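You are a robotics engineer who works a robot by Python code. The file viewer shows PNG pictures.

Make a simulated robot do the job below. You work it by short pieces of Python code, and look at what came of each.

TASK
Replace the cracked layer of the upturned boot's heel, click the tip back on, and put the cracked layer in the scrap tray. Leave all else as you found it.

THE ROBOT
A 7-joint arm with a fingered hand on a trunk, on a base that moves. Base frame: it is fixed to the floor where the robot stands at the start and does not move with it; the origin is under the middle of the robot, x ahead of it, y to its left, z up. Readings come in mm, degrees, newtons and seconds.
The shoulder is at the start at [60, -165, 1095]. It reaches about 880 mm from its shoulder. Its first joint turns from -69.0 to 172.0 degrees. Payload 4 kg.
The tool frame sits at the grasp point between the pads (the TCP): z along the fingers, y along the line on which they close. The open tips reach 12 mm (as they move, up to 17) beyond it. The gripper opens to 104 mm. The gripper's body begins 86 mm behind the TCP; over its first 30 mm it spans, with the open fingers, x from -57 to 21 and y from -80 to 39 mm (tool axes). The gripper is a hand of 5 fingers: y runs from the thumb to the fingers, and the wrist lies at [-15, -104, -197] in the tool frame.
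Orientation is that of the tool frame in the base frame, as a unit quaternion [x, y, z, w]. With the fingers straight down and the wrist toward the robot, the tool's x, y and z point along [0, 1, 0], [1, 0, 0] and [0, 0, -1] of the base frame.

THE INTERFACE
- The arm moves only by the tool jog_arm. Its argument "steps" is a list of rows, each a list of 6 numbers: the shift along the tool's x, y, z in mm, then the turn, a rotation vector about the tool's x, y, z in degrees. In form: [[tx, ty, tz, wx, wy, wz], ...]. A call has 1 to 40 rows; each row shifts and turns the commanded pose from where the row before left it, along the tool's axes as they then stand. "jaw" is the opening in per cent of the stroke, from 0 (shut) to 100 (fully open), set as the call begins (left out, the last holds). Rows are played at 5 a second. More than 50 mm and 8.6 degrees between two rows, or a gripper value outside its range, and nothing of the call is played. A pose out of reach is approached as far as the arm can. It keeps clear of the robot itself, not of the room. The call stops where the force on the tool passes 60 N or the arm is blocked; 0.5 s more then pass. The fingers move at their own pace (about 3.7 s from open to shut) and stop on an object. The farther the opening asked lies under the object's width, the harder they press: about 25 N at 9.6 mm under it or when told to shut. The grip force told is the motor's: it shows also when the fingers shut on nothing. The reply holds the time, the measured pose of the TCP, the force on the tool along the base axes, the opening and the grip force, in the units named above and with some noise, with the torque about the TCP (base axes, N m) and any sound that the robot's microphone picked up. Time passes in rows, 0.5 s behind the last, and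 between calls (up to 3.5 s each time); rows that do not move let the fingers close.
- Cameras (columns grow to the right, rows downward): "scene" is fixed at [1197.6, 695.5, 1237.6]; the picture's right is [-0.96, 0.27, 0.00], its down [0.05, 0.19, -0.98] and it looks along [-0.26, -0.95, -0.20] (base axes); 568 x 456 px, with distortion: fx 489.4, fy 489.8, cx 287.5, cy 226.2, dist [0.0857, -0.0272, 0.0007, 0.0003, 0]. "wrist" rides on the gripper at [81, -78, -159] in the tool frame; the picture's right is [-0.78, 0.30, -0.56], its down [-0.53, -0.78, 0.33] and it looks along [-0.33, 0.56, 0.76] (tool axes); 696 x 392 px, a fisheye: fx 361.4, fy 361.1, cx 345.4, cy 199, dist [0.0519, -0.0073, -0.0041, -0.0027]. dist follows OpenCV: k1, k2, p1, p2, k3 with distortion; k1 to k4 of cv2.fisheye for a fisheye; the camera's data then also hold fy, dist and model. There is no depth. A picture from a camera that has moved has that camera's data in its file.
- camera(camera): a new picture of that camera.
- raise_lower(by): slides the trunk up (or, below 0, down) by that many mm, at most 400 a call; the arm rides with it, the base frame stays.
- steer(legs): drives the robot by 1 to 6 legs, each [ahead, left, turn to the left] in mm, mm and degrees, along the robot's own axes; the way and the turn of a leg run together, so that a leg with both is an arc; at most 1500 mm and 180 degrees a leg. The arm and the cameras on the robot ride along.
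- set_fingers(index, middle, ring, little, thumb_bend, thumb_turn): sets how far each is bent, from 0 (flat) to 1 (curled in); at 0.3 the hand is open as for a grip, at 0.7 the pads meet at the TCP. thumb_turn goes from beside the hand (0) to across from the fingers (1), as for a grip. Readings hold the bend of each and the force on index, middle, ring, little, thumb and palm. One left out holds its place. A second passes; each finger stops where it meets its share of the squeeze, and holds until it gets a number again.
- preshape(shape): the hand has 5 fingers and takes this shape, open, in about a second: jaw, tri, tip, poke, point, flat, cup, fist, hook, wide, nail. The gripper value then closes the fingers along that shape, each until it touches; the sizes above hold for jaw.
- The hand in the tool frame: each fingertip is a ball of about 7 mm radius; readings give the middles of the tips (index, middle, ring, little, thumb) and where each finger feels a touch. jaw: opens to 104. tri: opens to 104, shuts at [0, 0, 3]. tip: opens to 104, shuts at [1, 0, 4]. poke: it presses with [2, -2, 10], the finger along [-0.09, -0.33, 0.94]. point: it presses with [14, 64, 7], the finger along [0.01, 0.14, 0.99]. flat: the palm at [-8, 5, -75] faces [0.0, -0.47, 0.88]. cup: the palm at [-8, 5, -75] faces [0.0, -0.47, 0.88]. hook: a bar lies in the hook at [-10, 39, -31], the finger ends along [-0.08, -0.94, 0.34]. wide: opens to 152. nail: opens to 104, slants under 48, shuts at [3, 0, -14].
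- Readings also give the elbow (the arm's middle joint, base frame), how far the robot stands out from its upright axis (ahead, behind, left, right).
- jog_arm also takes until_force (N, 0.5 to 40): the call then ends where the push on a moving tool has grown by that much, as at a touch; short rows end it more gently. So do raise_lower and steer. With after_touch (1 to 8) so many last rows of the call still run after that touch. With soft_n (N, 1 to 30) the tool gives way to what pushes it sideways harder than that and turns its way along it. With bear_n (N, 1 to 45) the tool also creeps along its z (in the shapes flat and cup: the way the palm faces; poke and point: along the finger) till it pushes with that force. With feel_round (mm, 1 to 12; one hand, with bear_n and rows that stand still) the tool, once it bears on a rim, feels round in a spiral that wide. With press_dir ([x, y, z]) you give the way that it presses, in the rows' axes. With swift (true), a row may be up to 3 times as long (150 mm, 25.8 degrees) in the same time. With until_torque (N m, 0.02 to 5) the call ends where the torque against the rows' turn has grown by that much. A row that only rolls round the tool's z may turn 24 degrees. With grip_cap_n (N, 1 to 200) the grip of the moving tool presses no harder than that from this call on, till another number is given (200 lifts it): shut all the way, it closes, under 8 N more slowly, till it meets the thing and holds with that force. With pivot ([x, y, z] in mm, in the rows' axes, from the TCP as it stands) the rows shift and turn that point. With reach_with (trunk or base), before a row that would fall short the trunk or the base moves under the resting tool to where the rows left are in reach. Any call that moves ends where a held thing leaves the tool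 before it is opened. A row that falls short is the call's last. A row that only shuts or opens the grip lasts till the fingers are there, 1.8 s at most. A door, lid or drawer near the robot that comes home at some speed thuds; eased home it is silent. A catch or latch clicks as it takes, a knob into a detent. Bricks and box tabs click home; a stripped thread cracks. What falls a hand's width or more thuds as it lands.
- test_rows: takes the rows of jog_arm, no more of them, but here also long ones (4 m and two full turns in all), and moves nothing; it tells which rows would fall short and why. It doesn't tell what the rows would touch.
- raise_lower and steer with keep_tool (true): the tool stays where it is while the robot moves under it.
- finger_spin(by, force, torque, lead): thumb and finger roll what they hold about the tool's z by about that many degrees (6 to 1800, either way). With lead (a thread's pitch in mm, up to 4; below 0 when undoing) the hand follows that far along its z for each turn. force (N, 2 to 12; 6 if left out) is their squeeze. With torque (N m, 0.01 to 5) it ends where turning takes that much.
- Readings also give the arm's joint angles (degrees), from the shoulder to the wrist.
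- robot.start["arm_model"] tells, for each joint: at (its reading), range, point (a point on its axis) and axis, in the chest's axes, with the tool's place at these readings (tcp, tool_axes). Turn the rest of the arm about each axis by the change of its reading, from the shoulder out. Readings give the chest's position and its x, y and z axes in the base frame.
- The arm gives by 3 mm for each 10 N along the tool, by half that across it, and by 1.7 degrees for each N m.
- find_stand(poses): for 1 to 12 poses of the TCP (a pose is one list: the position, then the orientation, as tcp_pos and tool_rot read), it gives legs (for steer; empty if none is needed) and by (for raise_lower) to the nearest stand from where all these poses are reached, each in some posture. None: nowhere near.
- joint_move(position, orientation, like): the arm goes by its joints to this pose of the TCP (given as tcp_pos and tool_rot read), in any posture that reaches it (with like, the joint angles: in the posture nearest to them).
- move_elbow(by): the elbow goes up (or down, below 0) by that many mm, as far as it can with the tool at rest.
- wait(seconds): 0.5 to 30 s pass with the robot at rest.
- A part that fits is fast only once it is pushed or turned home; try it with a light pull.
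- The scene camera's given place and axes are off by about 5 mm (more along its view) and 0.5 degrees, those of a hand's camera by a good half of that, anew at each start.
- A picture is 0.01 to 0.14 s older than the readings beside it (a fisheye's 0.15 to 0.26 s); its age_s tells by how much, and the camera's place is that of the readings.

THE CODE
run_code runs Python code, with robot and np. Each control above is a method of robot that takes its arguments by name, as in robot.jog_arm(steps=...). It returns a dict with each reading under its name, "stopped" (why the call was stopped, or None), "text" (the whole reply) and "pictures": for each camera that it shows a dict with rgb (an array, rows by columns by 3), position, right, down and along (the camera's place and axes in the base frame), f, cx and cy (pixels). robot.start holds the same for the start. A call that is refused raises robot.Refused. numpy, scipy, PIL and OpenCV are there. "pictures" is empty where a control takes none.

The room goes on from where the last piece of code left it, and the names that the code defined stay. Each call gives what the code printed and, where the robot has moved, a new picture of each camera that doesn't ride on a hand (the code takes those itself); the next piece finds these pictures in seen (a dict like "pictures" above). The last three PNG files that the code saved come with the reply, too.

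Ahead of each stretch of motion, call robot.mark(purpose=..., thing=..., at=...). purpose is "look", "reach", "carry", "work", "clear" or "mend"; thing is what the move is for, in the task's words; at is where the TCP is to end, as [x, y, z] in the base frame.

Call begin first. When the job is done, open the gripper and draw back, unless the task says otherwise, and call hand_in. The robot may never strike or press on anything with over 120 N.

Request:
begin()

```text
The code runs in /workdir/runs/start0.
time_s: 0.0
tcp_pos: [232.3, 211.4, 1301.1]
tool_rot: [0.708, 0.706, -0.001, -0.001]
wrist_force: [-0.4, 0.0, -0.3]
ft_torque: [0.01, 0.0, 0.02]
width: 103.8
gripper_force: 0.0
shape: jaw
bend: [0.3, 0.3, 0.3, 0.3, 0.3, 0.97]
finger forces: [0.0, 0.1, 0.0, 0.0, 0.1, 0.1]
fingertips: [[5.7, 57.9, 3.3], [-11.1, 59.0, 3.7], [-28.2, 58.7, 0.1], [-43.0, 57.0, -18.6], [-0.2, -59.0, 1.5]]
joint angles: [150.5, -9.5, -64.2, 75.8, 109.2, -115.2, 95.0]
elbow: [216.5, -92.3, 1390.2]
trunk travel left (down, up): [-590.0, 320.0]
robot x, y, heading: [0.9, 1.3, 0.1]
stands out: [308.0, 240.0, 240.0, 240.0]
chest position: [1.1, -0.5, 1094.9]
chest axes: [[1.0, 0.0, -0.0012], [0.0, 1.0, 0.0001], [0.0012, -0.0001, 1.0]]
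at 0 s; pictures: scene
```

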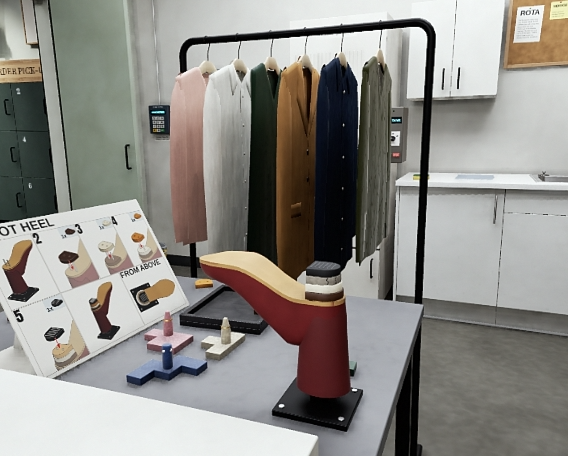

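```python
import numpy as np, cv2
from PIL import Image
print(robot.start.keys())
print(robot.start['arm_model'])
s=robot.camera(camera='scene'); w=robot.camera(camera='wrist')
print(s['text']); print(w['text'])
ps=s['pictures']['scene']; pw=w['pictures']['wrist']
for p in (ps,pw): print({k:v for k,v in p.items() if k!='rgb'})
Image.fromarray(ps['rgb']).resize((1704,1368),Image.LANCZOS).save('s.png')
Image.fromarray(pw['rgb']).resize((1392,784),Image.LANCZOS).save('w.png')
Image.fromarray(ps['rgb'][190:390,0:200]).resize((1400,1400),Image.LANCZOS).save('card.png')
```

```text
dict_keys(['stopped', 'text', 'time_s', 'tcp_pos', 'tool_rot', 'wrist_force', 'ft_torque', 'width', 'gripper_force', 'shape', 'bend', 'finger forces', 'fingertips', 'joint angles', 'elbow', 'trunk travel left (down, up)', 'robot x, y, heading', 'stands out', 'chest position', 'chest axes', 'pictures', 'arm_model'])
{'at': [150.5, -9.54, -64.21, 75.8, 109.23, -115.17, 95.03], 'range': [[-66.0, 170.0], [-23.0, 147.0], [-147.0, 147.0], [2.0, 144.0], [-164.0, 164.0], [-115.0, 115.0], [-172.0, 172.0]], 'point': [[58.7, -94.9, 0.0], [58.7, -164.9, 0.0], [108.1, -148.0, 87.6], [214.4, -90.8, 293.7], [193.3, 0.4, 339.8], [123.8, 196.6, 403.3], [157.0, 196.6, 359.4]], 'axis': [[0.0, -1.0, 0.0001], [0.871, 0.0, -0.4914], [0.4846, 0.1658, 0.8589], [-0.7488, -0.4289, 0.5053], [-0.3195, 0.9015, 0.2919], [0.7949, 0.0873, 0.6004], [0.6027, 0.0002, -0.798]], 'slides': [False, False, False, False, False, False, False], 'tcp': [228.5, 211.6, 206.2], 'tool_axes': [[0.0001, 1.0, 0.0004], [1.0, -0.0001, 0.0011], [0.0011, 0.0004, -1.0]]}
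taken
taken
{'position': array([1197.6,  695.5, 1237.6]), 'right': array([-0.9638,  0.2665,  0.    ]), 'down': array([ 0.0521,  0.1884, -0.9807]), 'along': array([-0.2614, -0.9452, -0.1955]), 'f': 489.4, 'cx': 287.5, 'cy': 226.2, 'fy': 489.8, 'dist': array([ 0.0857, -0.0272,  0.0007,  0.0003,  0.    ]), 'model': 'radial', 'age_s': 0.094}
{'position': array([ 153.7,  291.7, 1458.9]), 'right': array([ 0.2958, -0.777 ,  0.5558]), 'down': array([-0.777 , -0.5342, -0.3331]), 'along': array([ 0.5557, -0.3333, -0.7617]), 'f': 361.4, 'cx': 345.4, 'cy': 199.0, 'fy': 361.1, 'dist': array([ 0.0519, -0.0073, -0.0041, -0.0027]), 'model': 'fisheye', 'age_s': 0.217}
at 0 s; pictures: s.png, w.png, card.png
```

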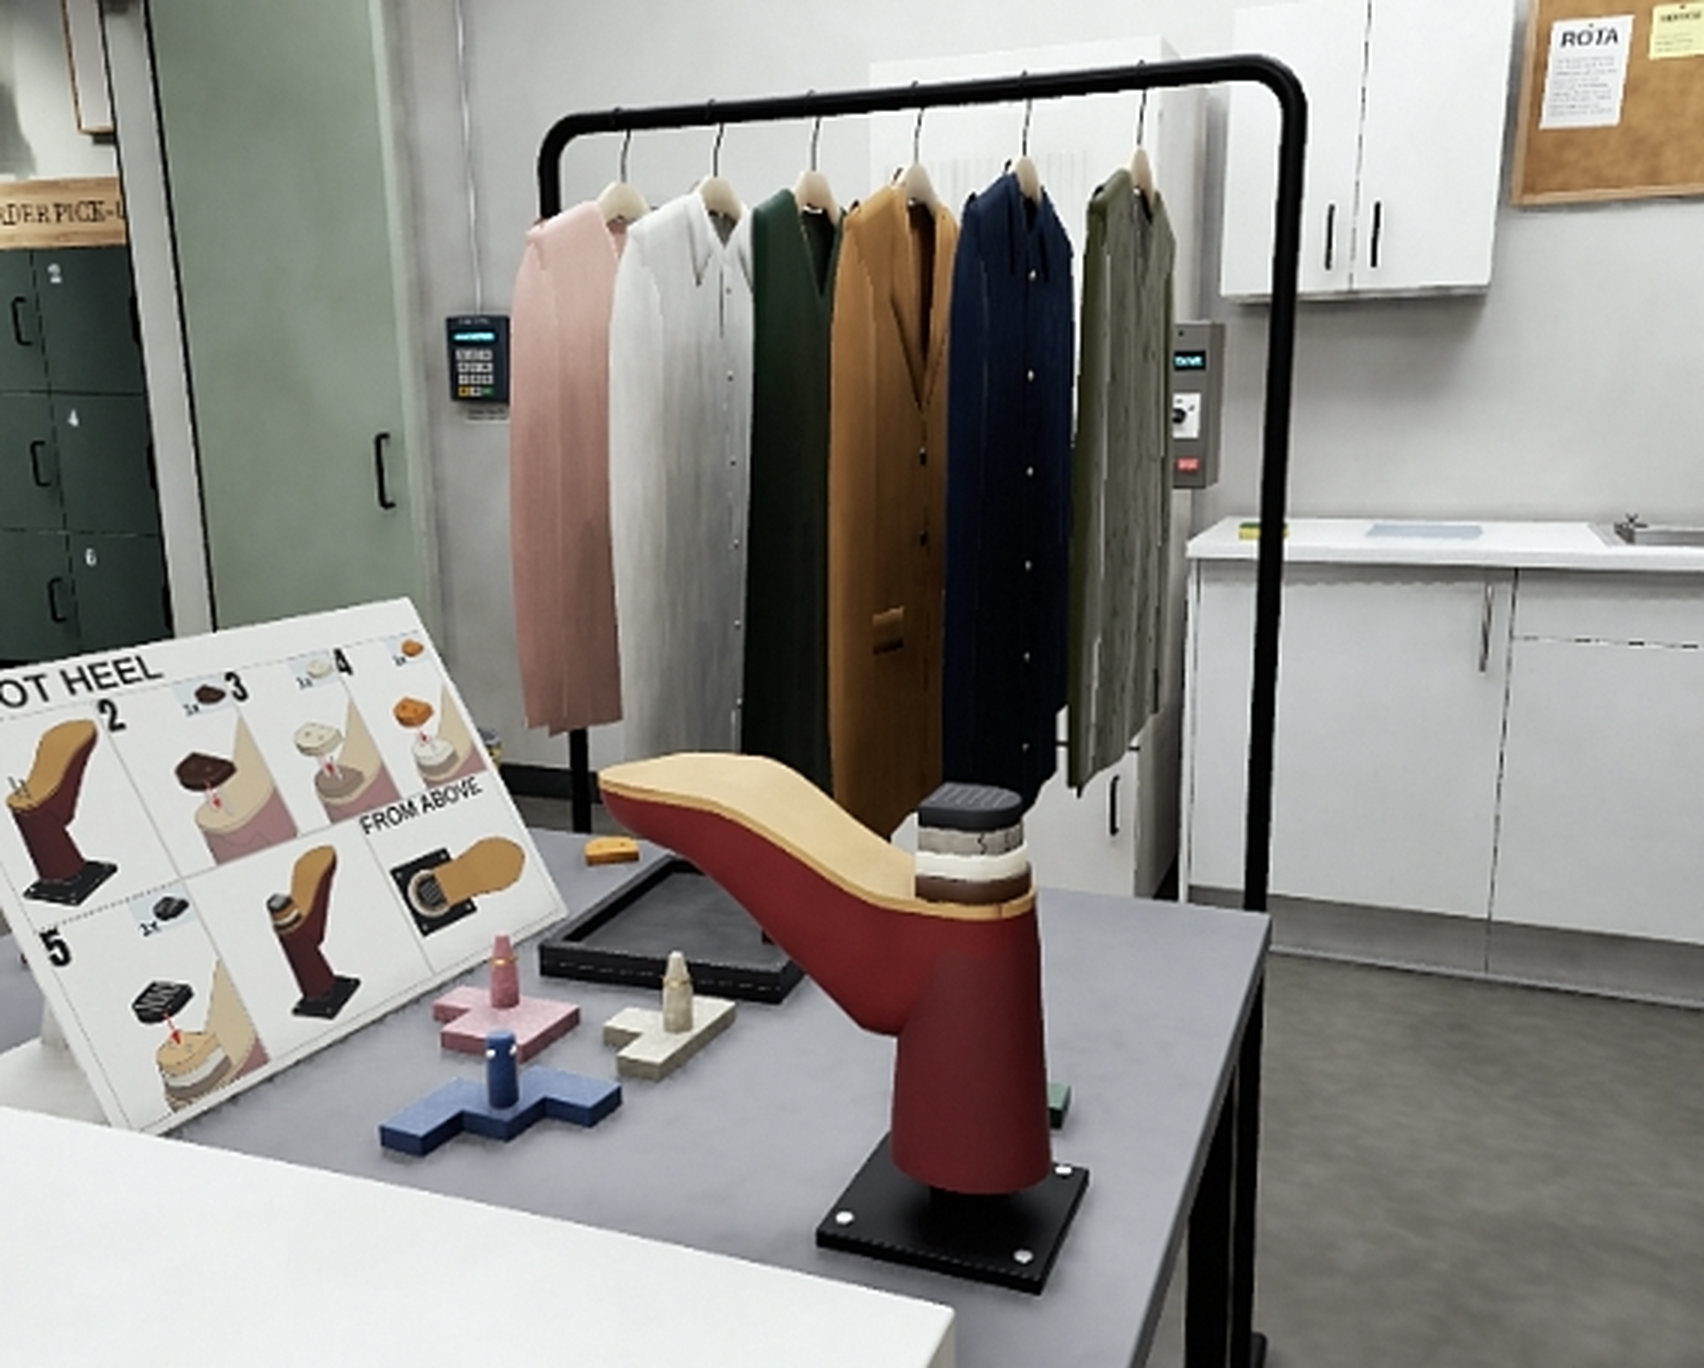

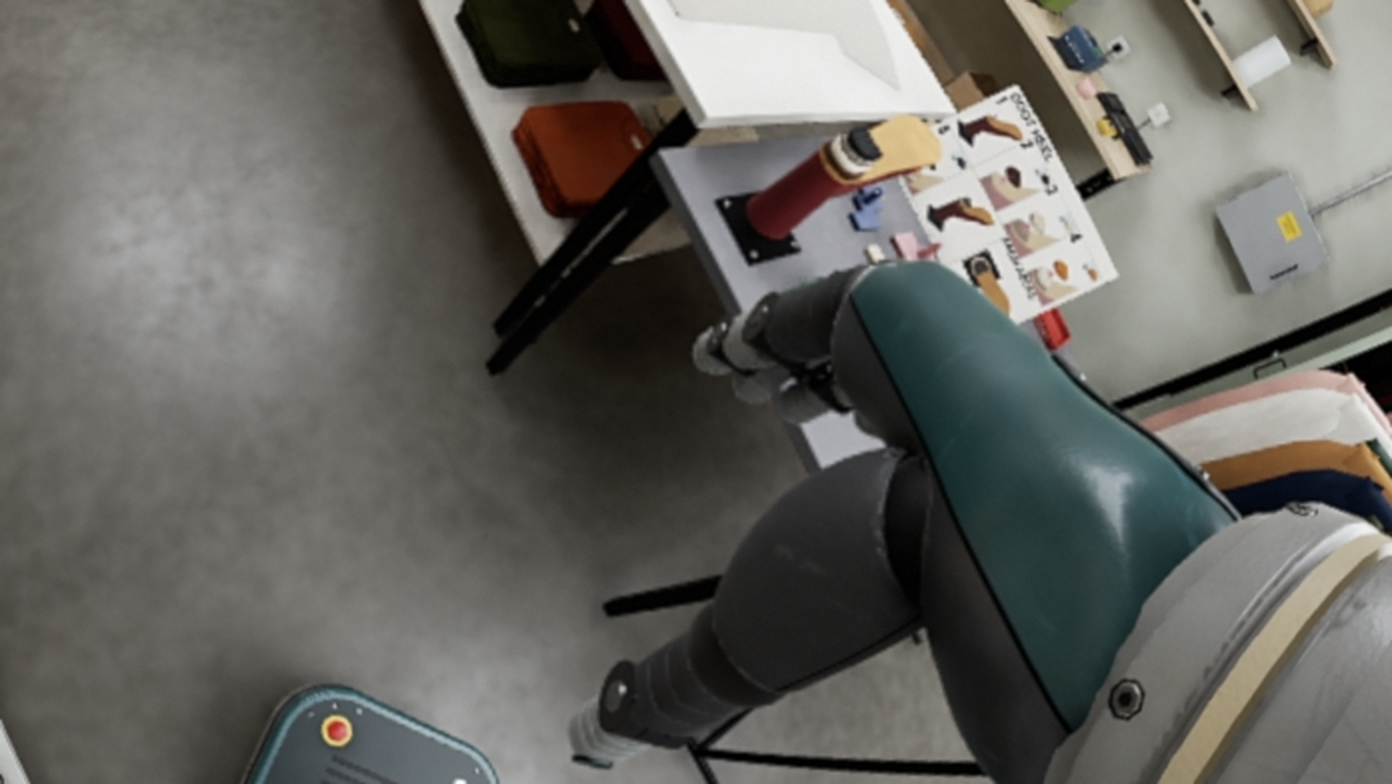

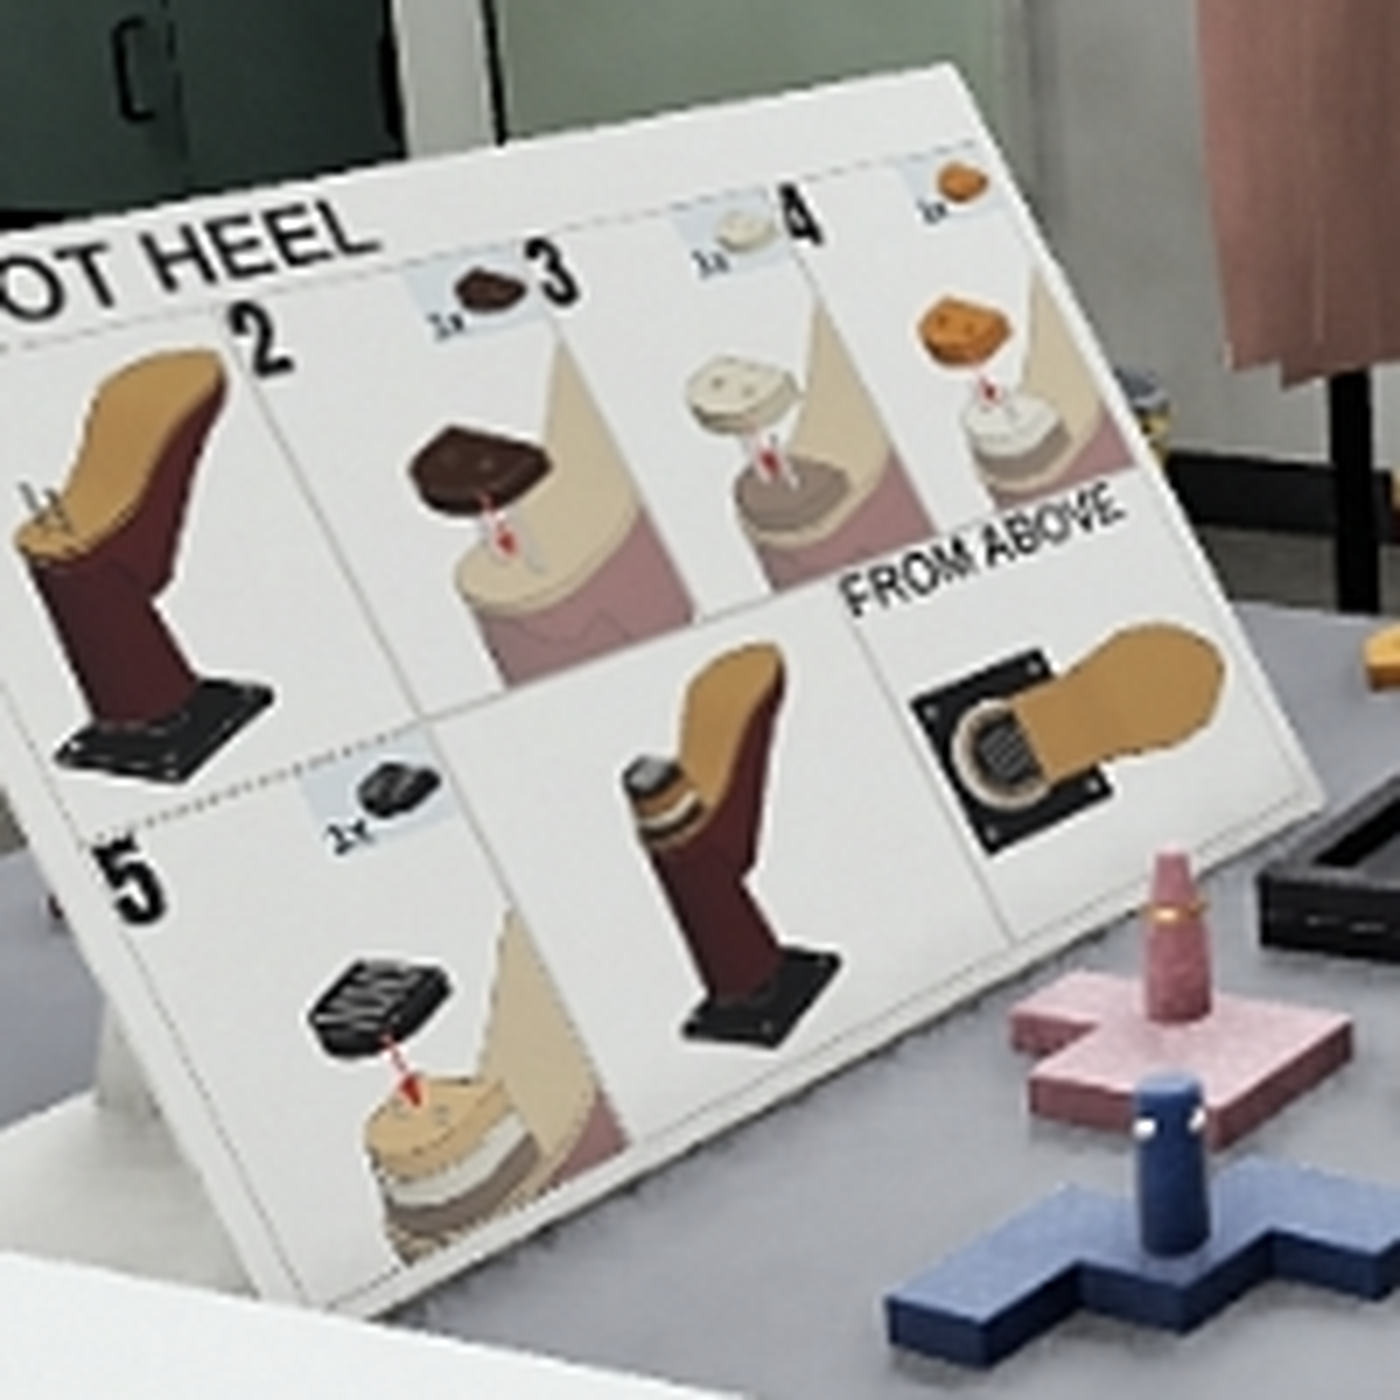

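```python
from scipy.spatial.transform import Rotation as Rot
def Rc(p): return np.array([p['right'],p['down'],p['along']],float)
def Kc(p): return np.array([[p['f'],0,p['cx']],[0,p['fy'],p['cy']],[0,0,1.]])
def ray(p,uv):
    a=np.array(uv,float).reshape(-1,1,2)
    if p['model']=='fisheye': n=cv2.fisheye.undistortPoints(a,Kc(p),np.array(p['dist'],float))
    else: n=cv2.undistortPoints(a,Kc(p),np.array(p['dist'],float))
    n=n.reshape(-1,2); d=np.c_[n,np.ones(len(n))]@Rc(p)
    d/=np.linalg.norm(d,axis=1)[:,None]
    return d[0] if np.ndim(uv)==1 else d
def proj(p,P):
    X=(np.atleast_2d(P)-p['position'])@Rc(p).T
    if p['model']=='fisheye':
        r=np.hypot(X[:,0],X[:,1]); th=np.arctan2(r,X[:,2]); k=p['dist']
        td=th*(1+k[0]*th**2+k[1]*th**4+k[2]*th**6+k[3]*th**8)
        uv=np.c_[p['f']*td*X[:,0]/r+p['cx'],p['fy']*td*X[:,1]/r+p['cy']]
    else:
        uv,_=cv2.projectPoints(X.reshape(-1,1,3),np.zeros(3),np.zeros(3),Kc(p),np.array(p['dist'],float)); uv=uv.reshape(-1,2)
    return uv[0] if np.ndim(P)==1 else uv
def onz(p,uv,z):
    d=ray(p,uv); o=np.array(p['position'])
    if d.ndim==1: return o+d*(z-o[2])/d[2]
    return o+d*((z-o[2])/d[:,2])[:,None]
def tri(obs):
    A=np.zeros((3,3));b=np.zeros(3)
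    for p,uv in obs:
        d=ray(p,uv);M=np.eye(3)-np.outer(d,d);A+=M;b+=M@p['position']
    X=np.linalg.solve(A,b)
    return X,[np.round(proj(p,X)-uv,1) for p,uv in obs]
def avg(cam,n=8):
    ims=[robot.camera(camera=cam)['pictures'][cam] for i in range(n)]
    p=dict(ims[-1]); p['rgb']=np.mean([i['rgb'].astype(float) for i in ims],0).round().astype(np.uint8)
    for k in ('position','right','down','along'): p[k]=np.mean([i[k] for i in ims],0)
    return p
from PIL import ImageDraw
def crop(p,x0,y0,x1,y1,sc,name,pts=None,lines=None,gam=1.0,grid=10):
    a=p['rgb'][y0:y1,x0:x1].astype(float)/255
    a=(a**gam*255).astype(np.uint8)
    im=Image.fromarray(a).resize((a.shape[1]*sc,a.shape[0]*sc),Image.BICUBIC); d=ImageDraw.Draw(im)
    f=lambda u,v:((u-x0+.5)*sc,(v-y0+.5)*sc)
    for x in range((x0+grid-1)//grid*grid,x1,grid):
        X=f(x,0)[0]; d.line([(X,0),(X,8)],fill=(255,0,0)); d.text((X+2,8),str(x),fill=(255,0,0))
    for y in range((y0+grid-1)//grid*grid,y1,grid):
        Y=f(0,y)[1]; d.line([(0,Y),(8,Y)],fill=(255,0,0)); d.text((10,Y-5),str(y),fill=(255,0,0))
    if pts is not None:
        for u,v in pts:
            X,Y=f(u,v); d.ellipse([X-2,Y-2,X+2,Y+2],outline=(0,255,0))
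    if lines is not None:
        cols=[(0,255,0),(0,255,255),(255,0,255),(255,255,0),(255,0,0)]
        for i,L in enumerate(lines): d.line([f(u,v) for u,v in L],fill=cols[i%5])
    im.save(name)
S0=avg('scene',12); W0=avg('wrist',12)
crop(S0,285,245,365,325,16,'a.png')
crop(S0,160,260,300,380,10,'b.png')
crop(W0,320,40,500,160,8,'c.png')
print(robot.camera(camera='scene'))
```

```text
{'stopped': None, 'text': 'taken', 'taken': '', 'pictures': {'scene': {'position': array([1197.6,  695.5, 1237.6]), 'right': array([-0.9638,  0.2665,  0.    ]), 'down': array([ 0.0521,  0.1884, -0.9807]), 'along': array([-0.2614, -0.9452, -0.1955]), 'f': 489.4, 'cx': 287.5, 'cy': 226.2, 'fy': 489.8, 'dist': array([ 0.0857, -0.0272,  0.0007,  0.0003,  0.    ]), 'model': 'radial', 'age_s': 0.094, 'rgb': array([[[ 98, 101,  94],
        [ 98, 100,  95],
        [ 96,  97,  93],
        ...,
        [203, 193, 140],
        [206, 199, 146],
        [217, 211, 159]],

       [[103, 105,  99],
        [100, 101,  96],
        [100, 101,  97],
        ...,
        [247, 243, 191],
        [246, 244, 192],
        [247, 245, 194]],

       [[108, 110, 102],
        [106, 108, 101],
        [103, 105,  99],
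        ...,
        [245, 244, 194],
        [244, 243, 193],
        [241, 241, 192]],

       ...,

       [[236, 239, 238],
        [234, 238, 237],
        [235, 239, 237],
        ...,
        [102, 100,  95],
        [105, 103,  97],
        [105, 103,  96]],

       [[234, 238, 236],
        [234, 237, 236],
        [234, 237, 236],
        ...,
        [102, 100,  95],
        [103, 101,  95],
        [104, 101,  95]],

       [[234, 238, 235],
        [234, 238, 236],
        [234, 238, 236],
        ...,
        [101,  99,  94],
        [102, 100,  94],
        [101,  99,  92]]], shape=(456, 568, 3), dtype=uint8)}}}
at 0 s; pictures: a.png, b.png, c.png
```

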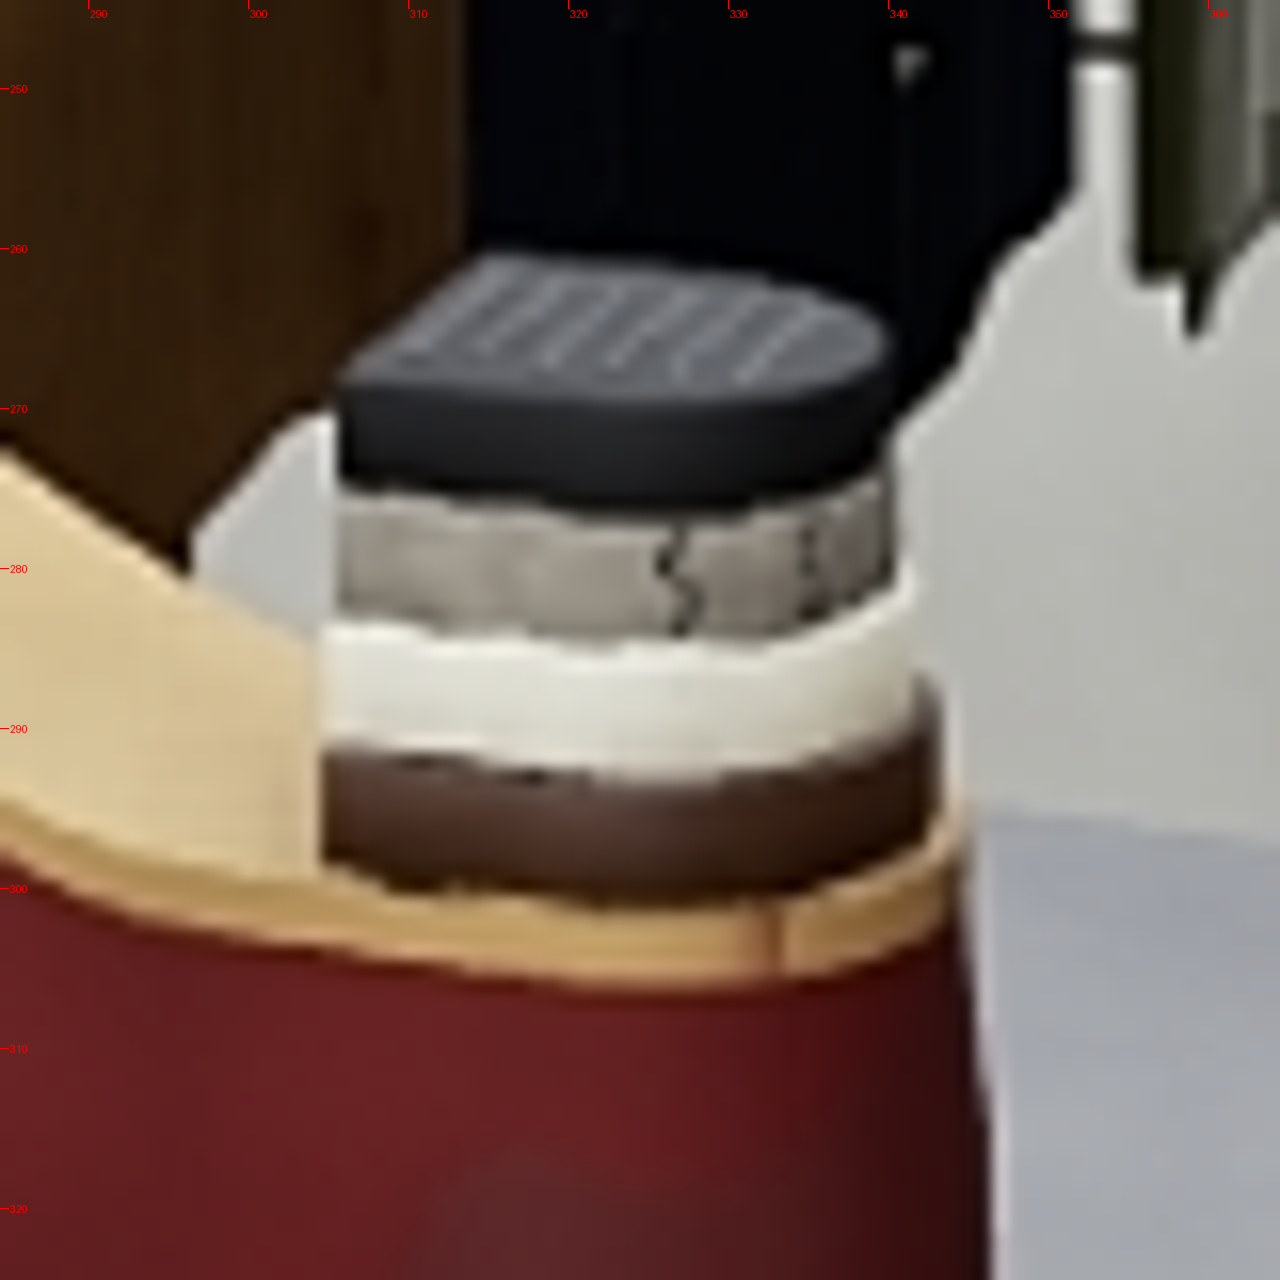

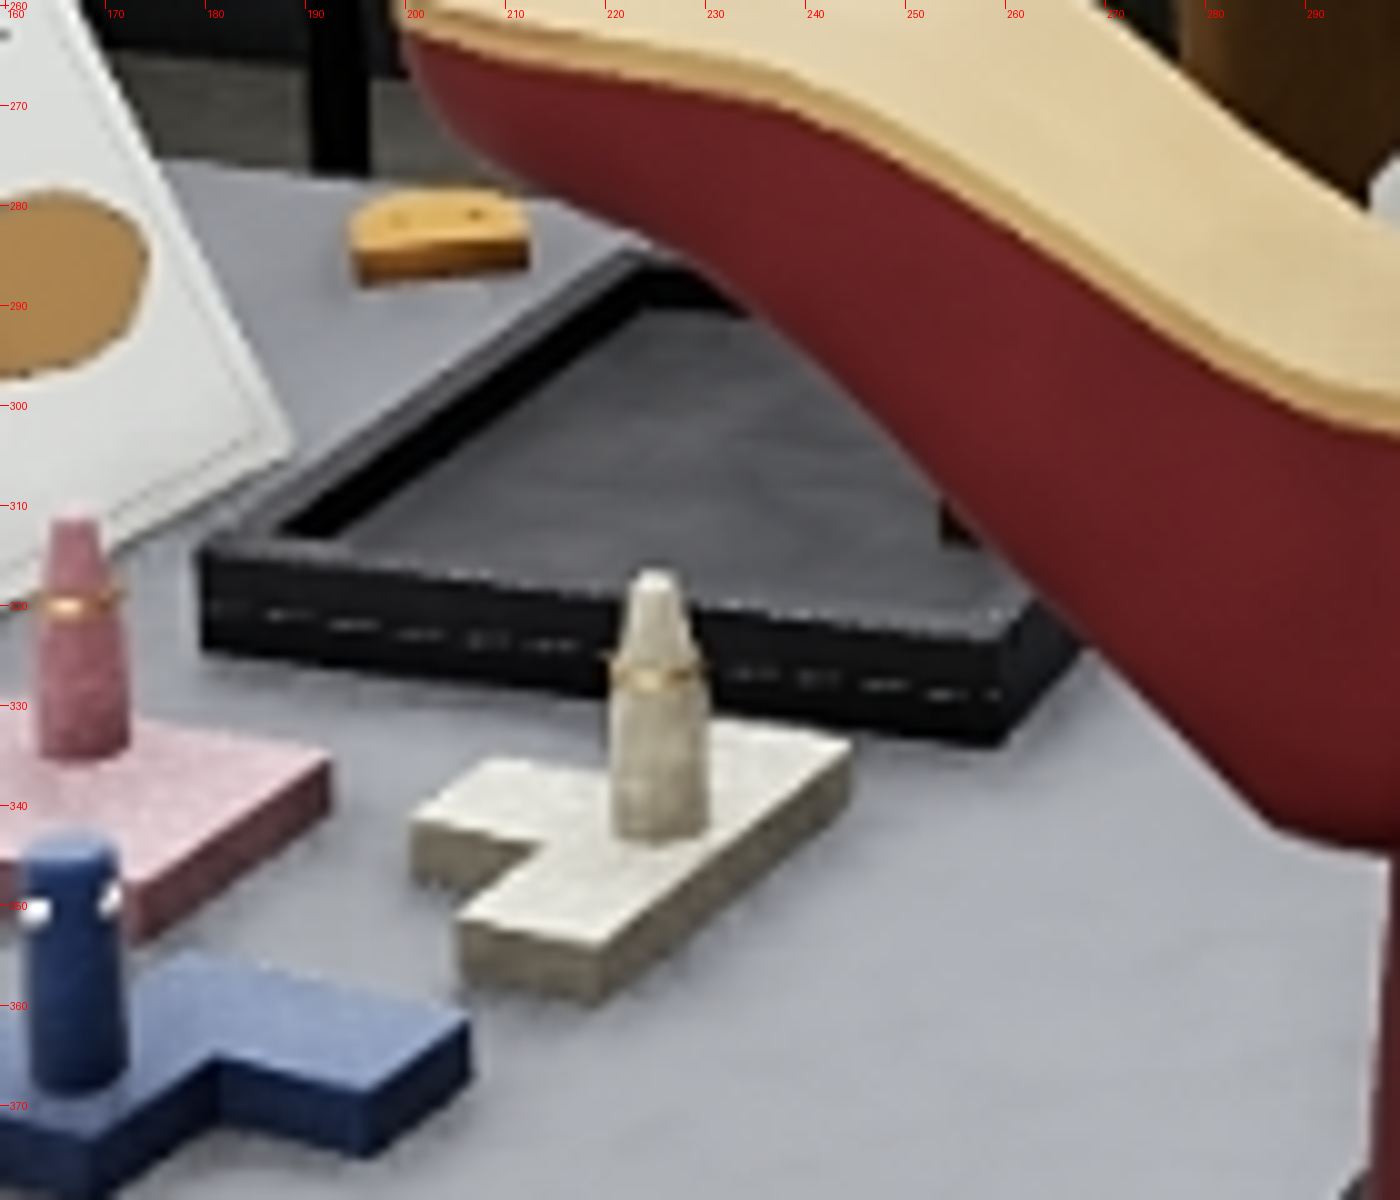

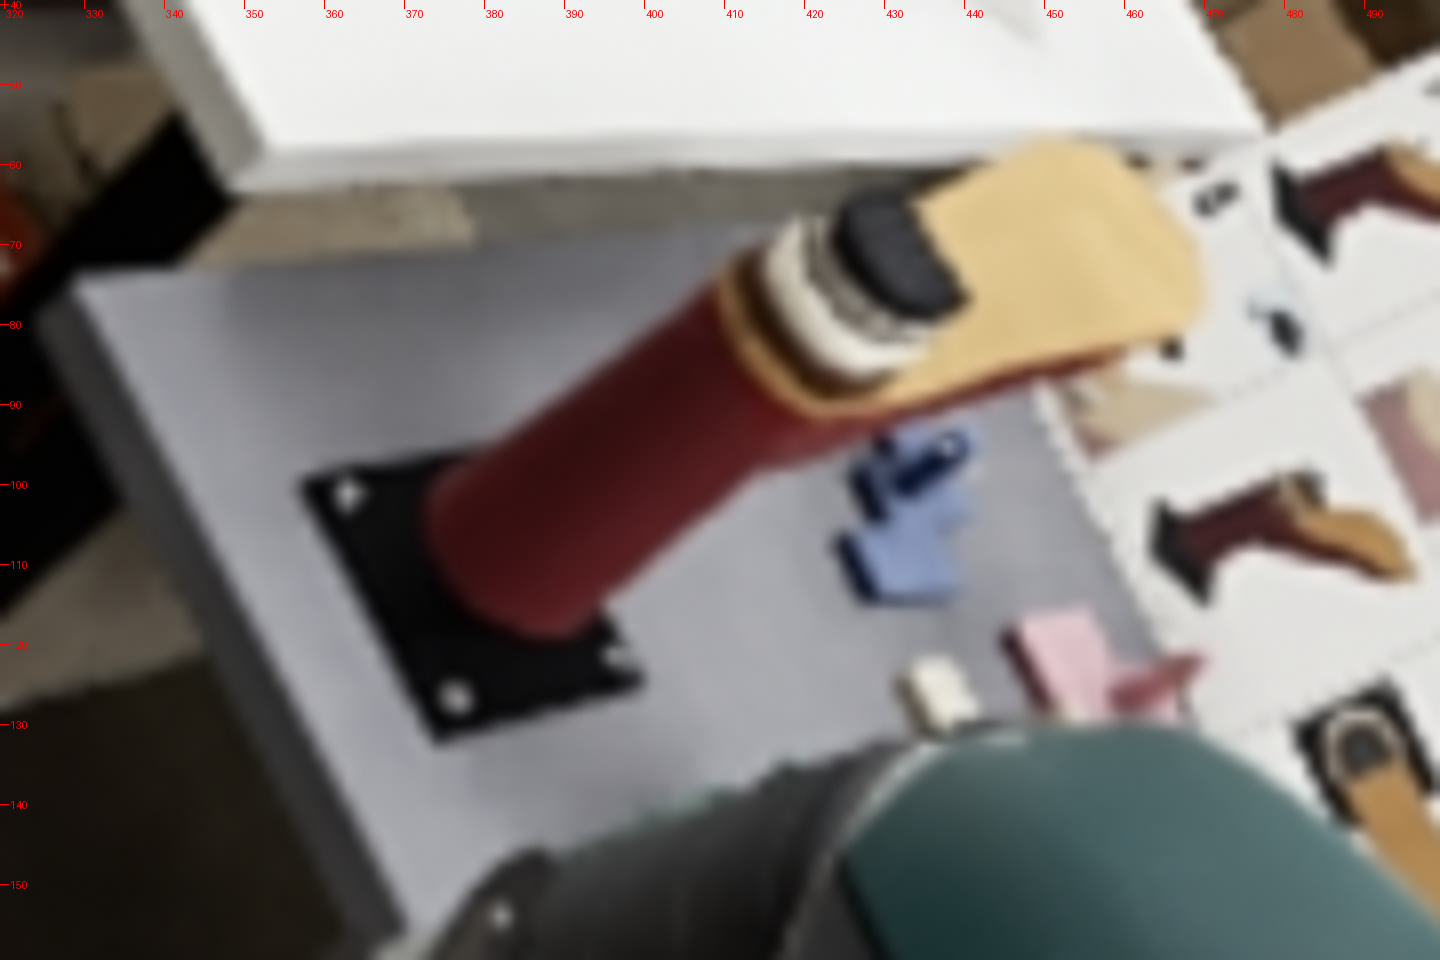

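```python
print('tip +y',tri([(S0,(305.6,268.2)),(W0,(433,63.5))]))
print('tip -y',tri([(S0,(314.6,260.4)),(W0,(440.5,76.5))]))
print('bolt',tri([(S0,(340.2,417.8)),(W0,(363,101))]))
print('bolt',tri([(S0,(353.8,389.2)),(W0,(376.4,126.5))]))
print('white corner',tri([(S0,(317,435.5)),(W0,(353,57.5))]))
print('pink top',tri([(S0,(167,311.7)),(W0,(469.5,122))]))
crop(S0,260,340,430,456,8,'a.png')
crop(W0,340,100,580,260,6,'b.png')
```

```text
tip +y (array([ 980.13377152,   10.53606357, 1030.49456275]), [array([-0.3, -0.7]), array([-0.4,  0.2])])
tip -y (array([ 954.72378486,  -21.11701104, 1031.75570476]), [array([-0.1, -0.2]), array([-0.1,  0.1])])
bolt (array([943.12969648,  67.74994908, 812.72704504]), [array([-0.6, -1. ]), array([-0.6,  0.1])])
bolt (array([8.91961424e+02, 4.64156958e-01, 8.13524186e+02]), [array([-0.3, -0.5]), array([-0.3,  0.1])])
white corner (array([1013.12207115,  164.2439612 ,  859.24612802]), [array([-0.7, -1.1]), array([-0.5,  0.1])])
pink top (array([1180.31007075, -314.47468938,  860.48344233]), [array([-0. , -0.1]), array([-0.1,  0. ])])
at 0 s; pictures: a.png, b.png
```

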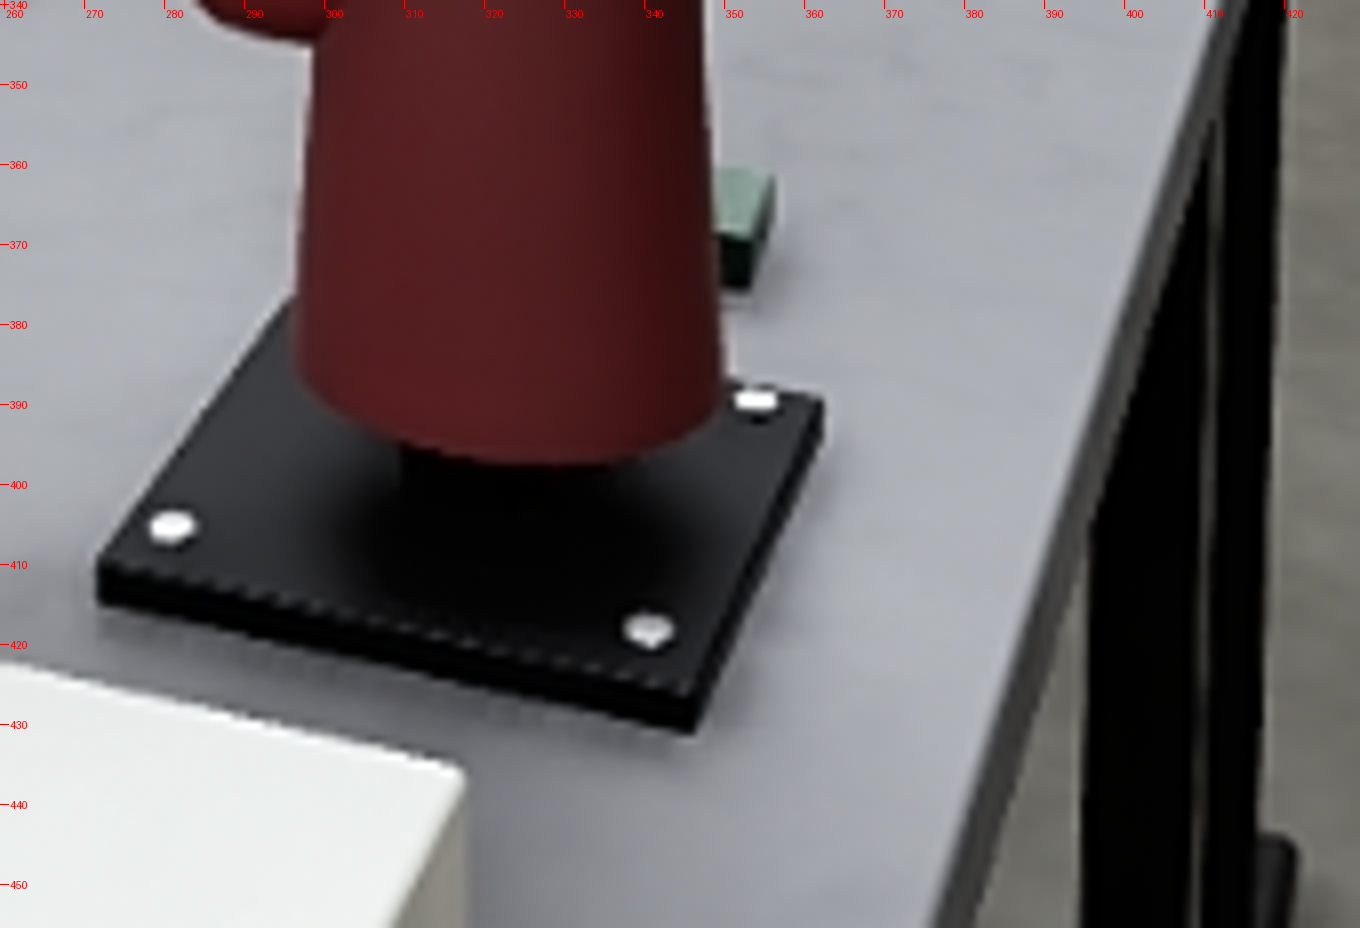

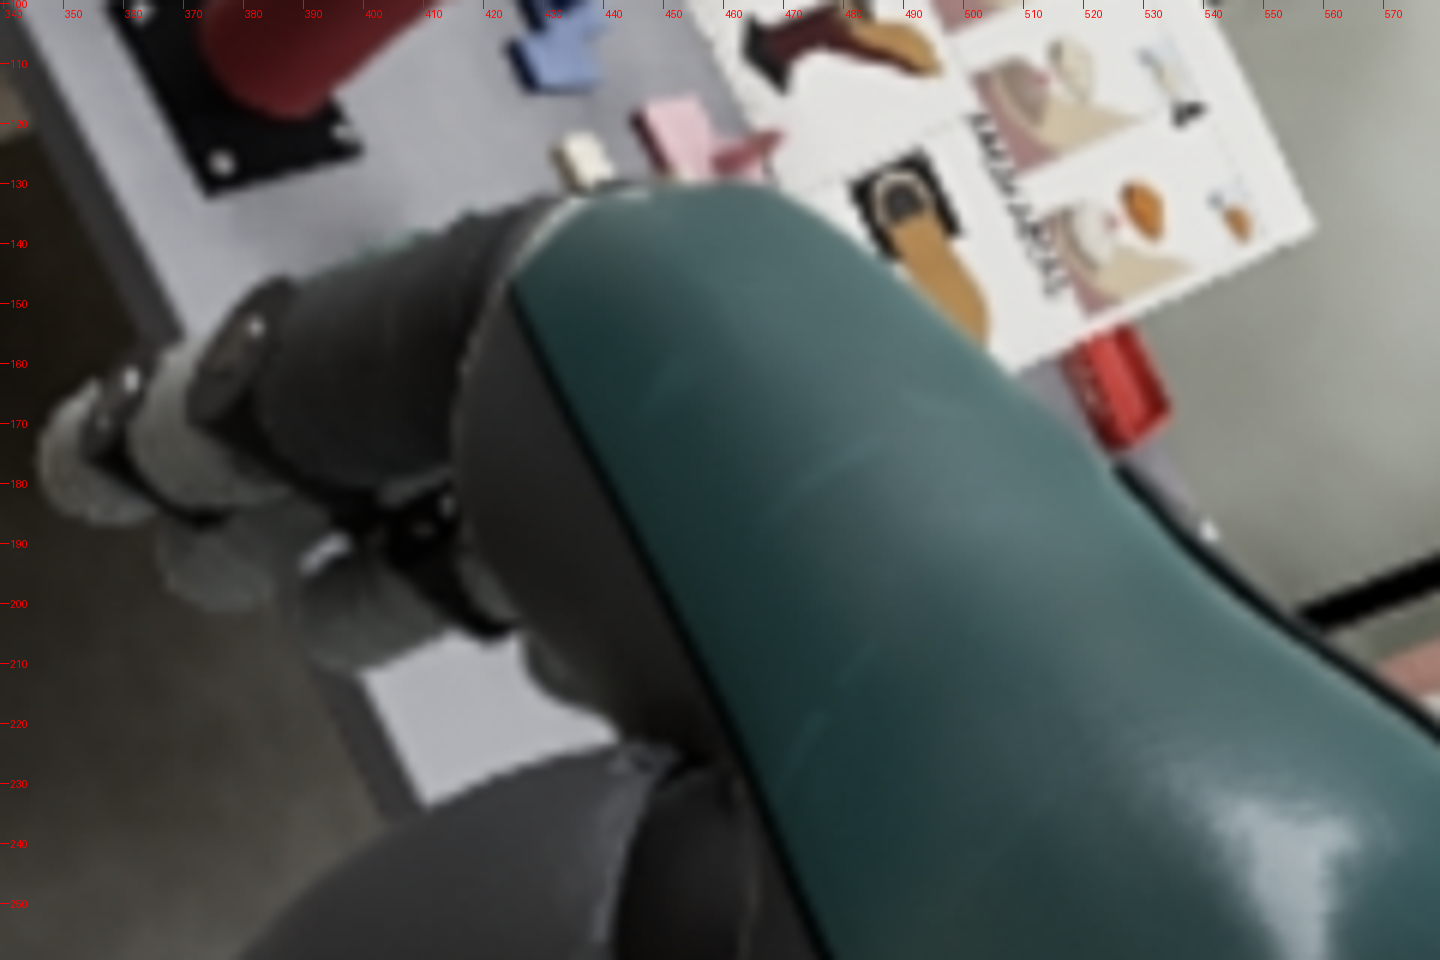

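```python
ZT=803
for n,uv in dict(corner_far=(423,304),edge_near=(375,455),far_edge=(176,275.5),spare=(203.5,286),tray1=(179.5,324.5),tray2=(259.5,334),cardR=(188,305),cardL=(47,377),green=(353,375.5),blue=(167,378),cream=(219,360),pink=(173,354)).items():
    print(n,onz(S0,uv,ZT).round())
print('tray back',onz(S0,(222,284.5),ZT+22).round())
for n,uv in dict(c1=(329,74.5),c2=(410.5,234),red1=(524,174),red2=(516,160),back=(542,188),card=(507,162)).items():
    print(n,onz(W0,uv,ZT).round())
print('card top R',tri([(S0,(135.5,198.7)),(W0,(559,137.5))]))
def ortho(p,x0,x1,y0,y1,z,res):
    xs=np.arange(x1,x0,-res); ys=np.arange(y1,y0,-res)
    Y,X=np.meshgrid(ys,xs); P=np.c_[X.ravel(),Y.ravel(),np.full(X.size,z)]
    uv=proj(p,P).astype(np.float32); 
    d=P-p['position']; bad=(d@p['along'])/np.linalg.norm(d,axis=1)<(0.3 if p['model']=='fisheye' else 0.7); uv[bad]=-10
    return cv2.remap(p['rgb'],uv[:,0].reshape(X.shape),uv[:,1].reshape(X.shape),cv2.INTER_CUBIC)
def orthos(p,x0,x1,y0,y1,z,res,name,g=100,lines=None,gam=1.0):
    a=ortho(p,x0,x1,y0,y1,z,res); a=((a/255.)**gam*255).astype(np.uint8)
    im=Image.fromarray(a); d=ImageDraw.Draw(im)
    for x in range(int(np.ceil(x0/g))*g,int(x1),g):
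        for y in range(int(np.ceil(y0/g))*g,int(y1),g):
            u,v=(y1-y)/res,(x1-x)/res; d.line([(u-3,v),(u+3,v)],fill=(0,255,0)); d.line([(u,v-3),(u,v+3)],fill=(0,255,0))
        d.text((2,(x1-x)/res),str(x),fill=(255,0,0))
    for y in range(int(np.ceil(y0/g))*g,int(y1),g): d.text(((y1-y)/res,2),str(y),fill=(255,0,0))
    if lines is not None:
        for L in lines: d.line([((y1-q[1])/res,(x1-q[0])/res) for q in L],fill=(0,255,255))
    im.save(name)
orthos(S0,300,1800,-1100,400,ZT,1.5,'a.png'); orthos(W0,300,1800,-1100,400,ZT,1.5,'b.png'); orthos(W0,-400,1800,-1700,700,0,2.4,'c.png')
```

```text
corner_far [ 554. -351.  803.]
edge_near [924. 148. 803.]
far_edge [1142. -765.  803.]
spare [1073. -641.  803.]
tray1 [1153. -379.  803.]
tray2 [ 991. -278.  803.]
cardR [1126. -500.  803.]
cardL [1390. -206.  803.]
green [867. -59. 803.]
blue [1188. -140.  803.]
cream [1091. -182.  803.]
pink [1174. -233.  803.]
tray back [1030. -572.  825.]
c1 [957. 188. 803.]
c2 [ 659. -207.  803.]
red1 [1300. -759.  803.]
red2 [1334. -695.  803.]
back [1336. -922.  803.]
card [1265. -626.  803.]
card top R (array([1238.88473377, -608.20101111, 1061.44265733]), [array([-0.1, -0.3]), array([-0.2,  0.1])])
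at 0 s; pictures: a.png, b.png, c.png
```

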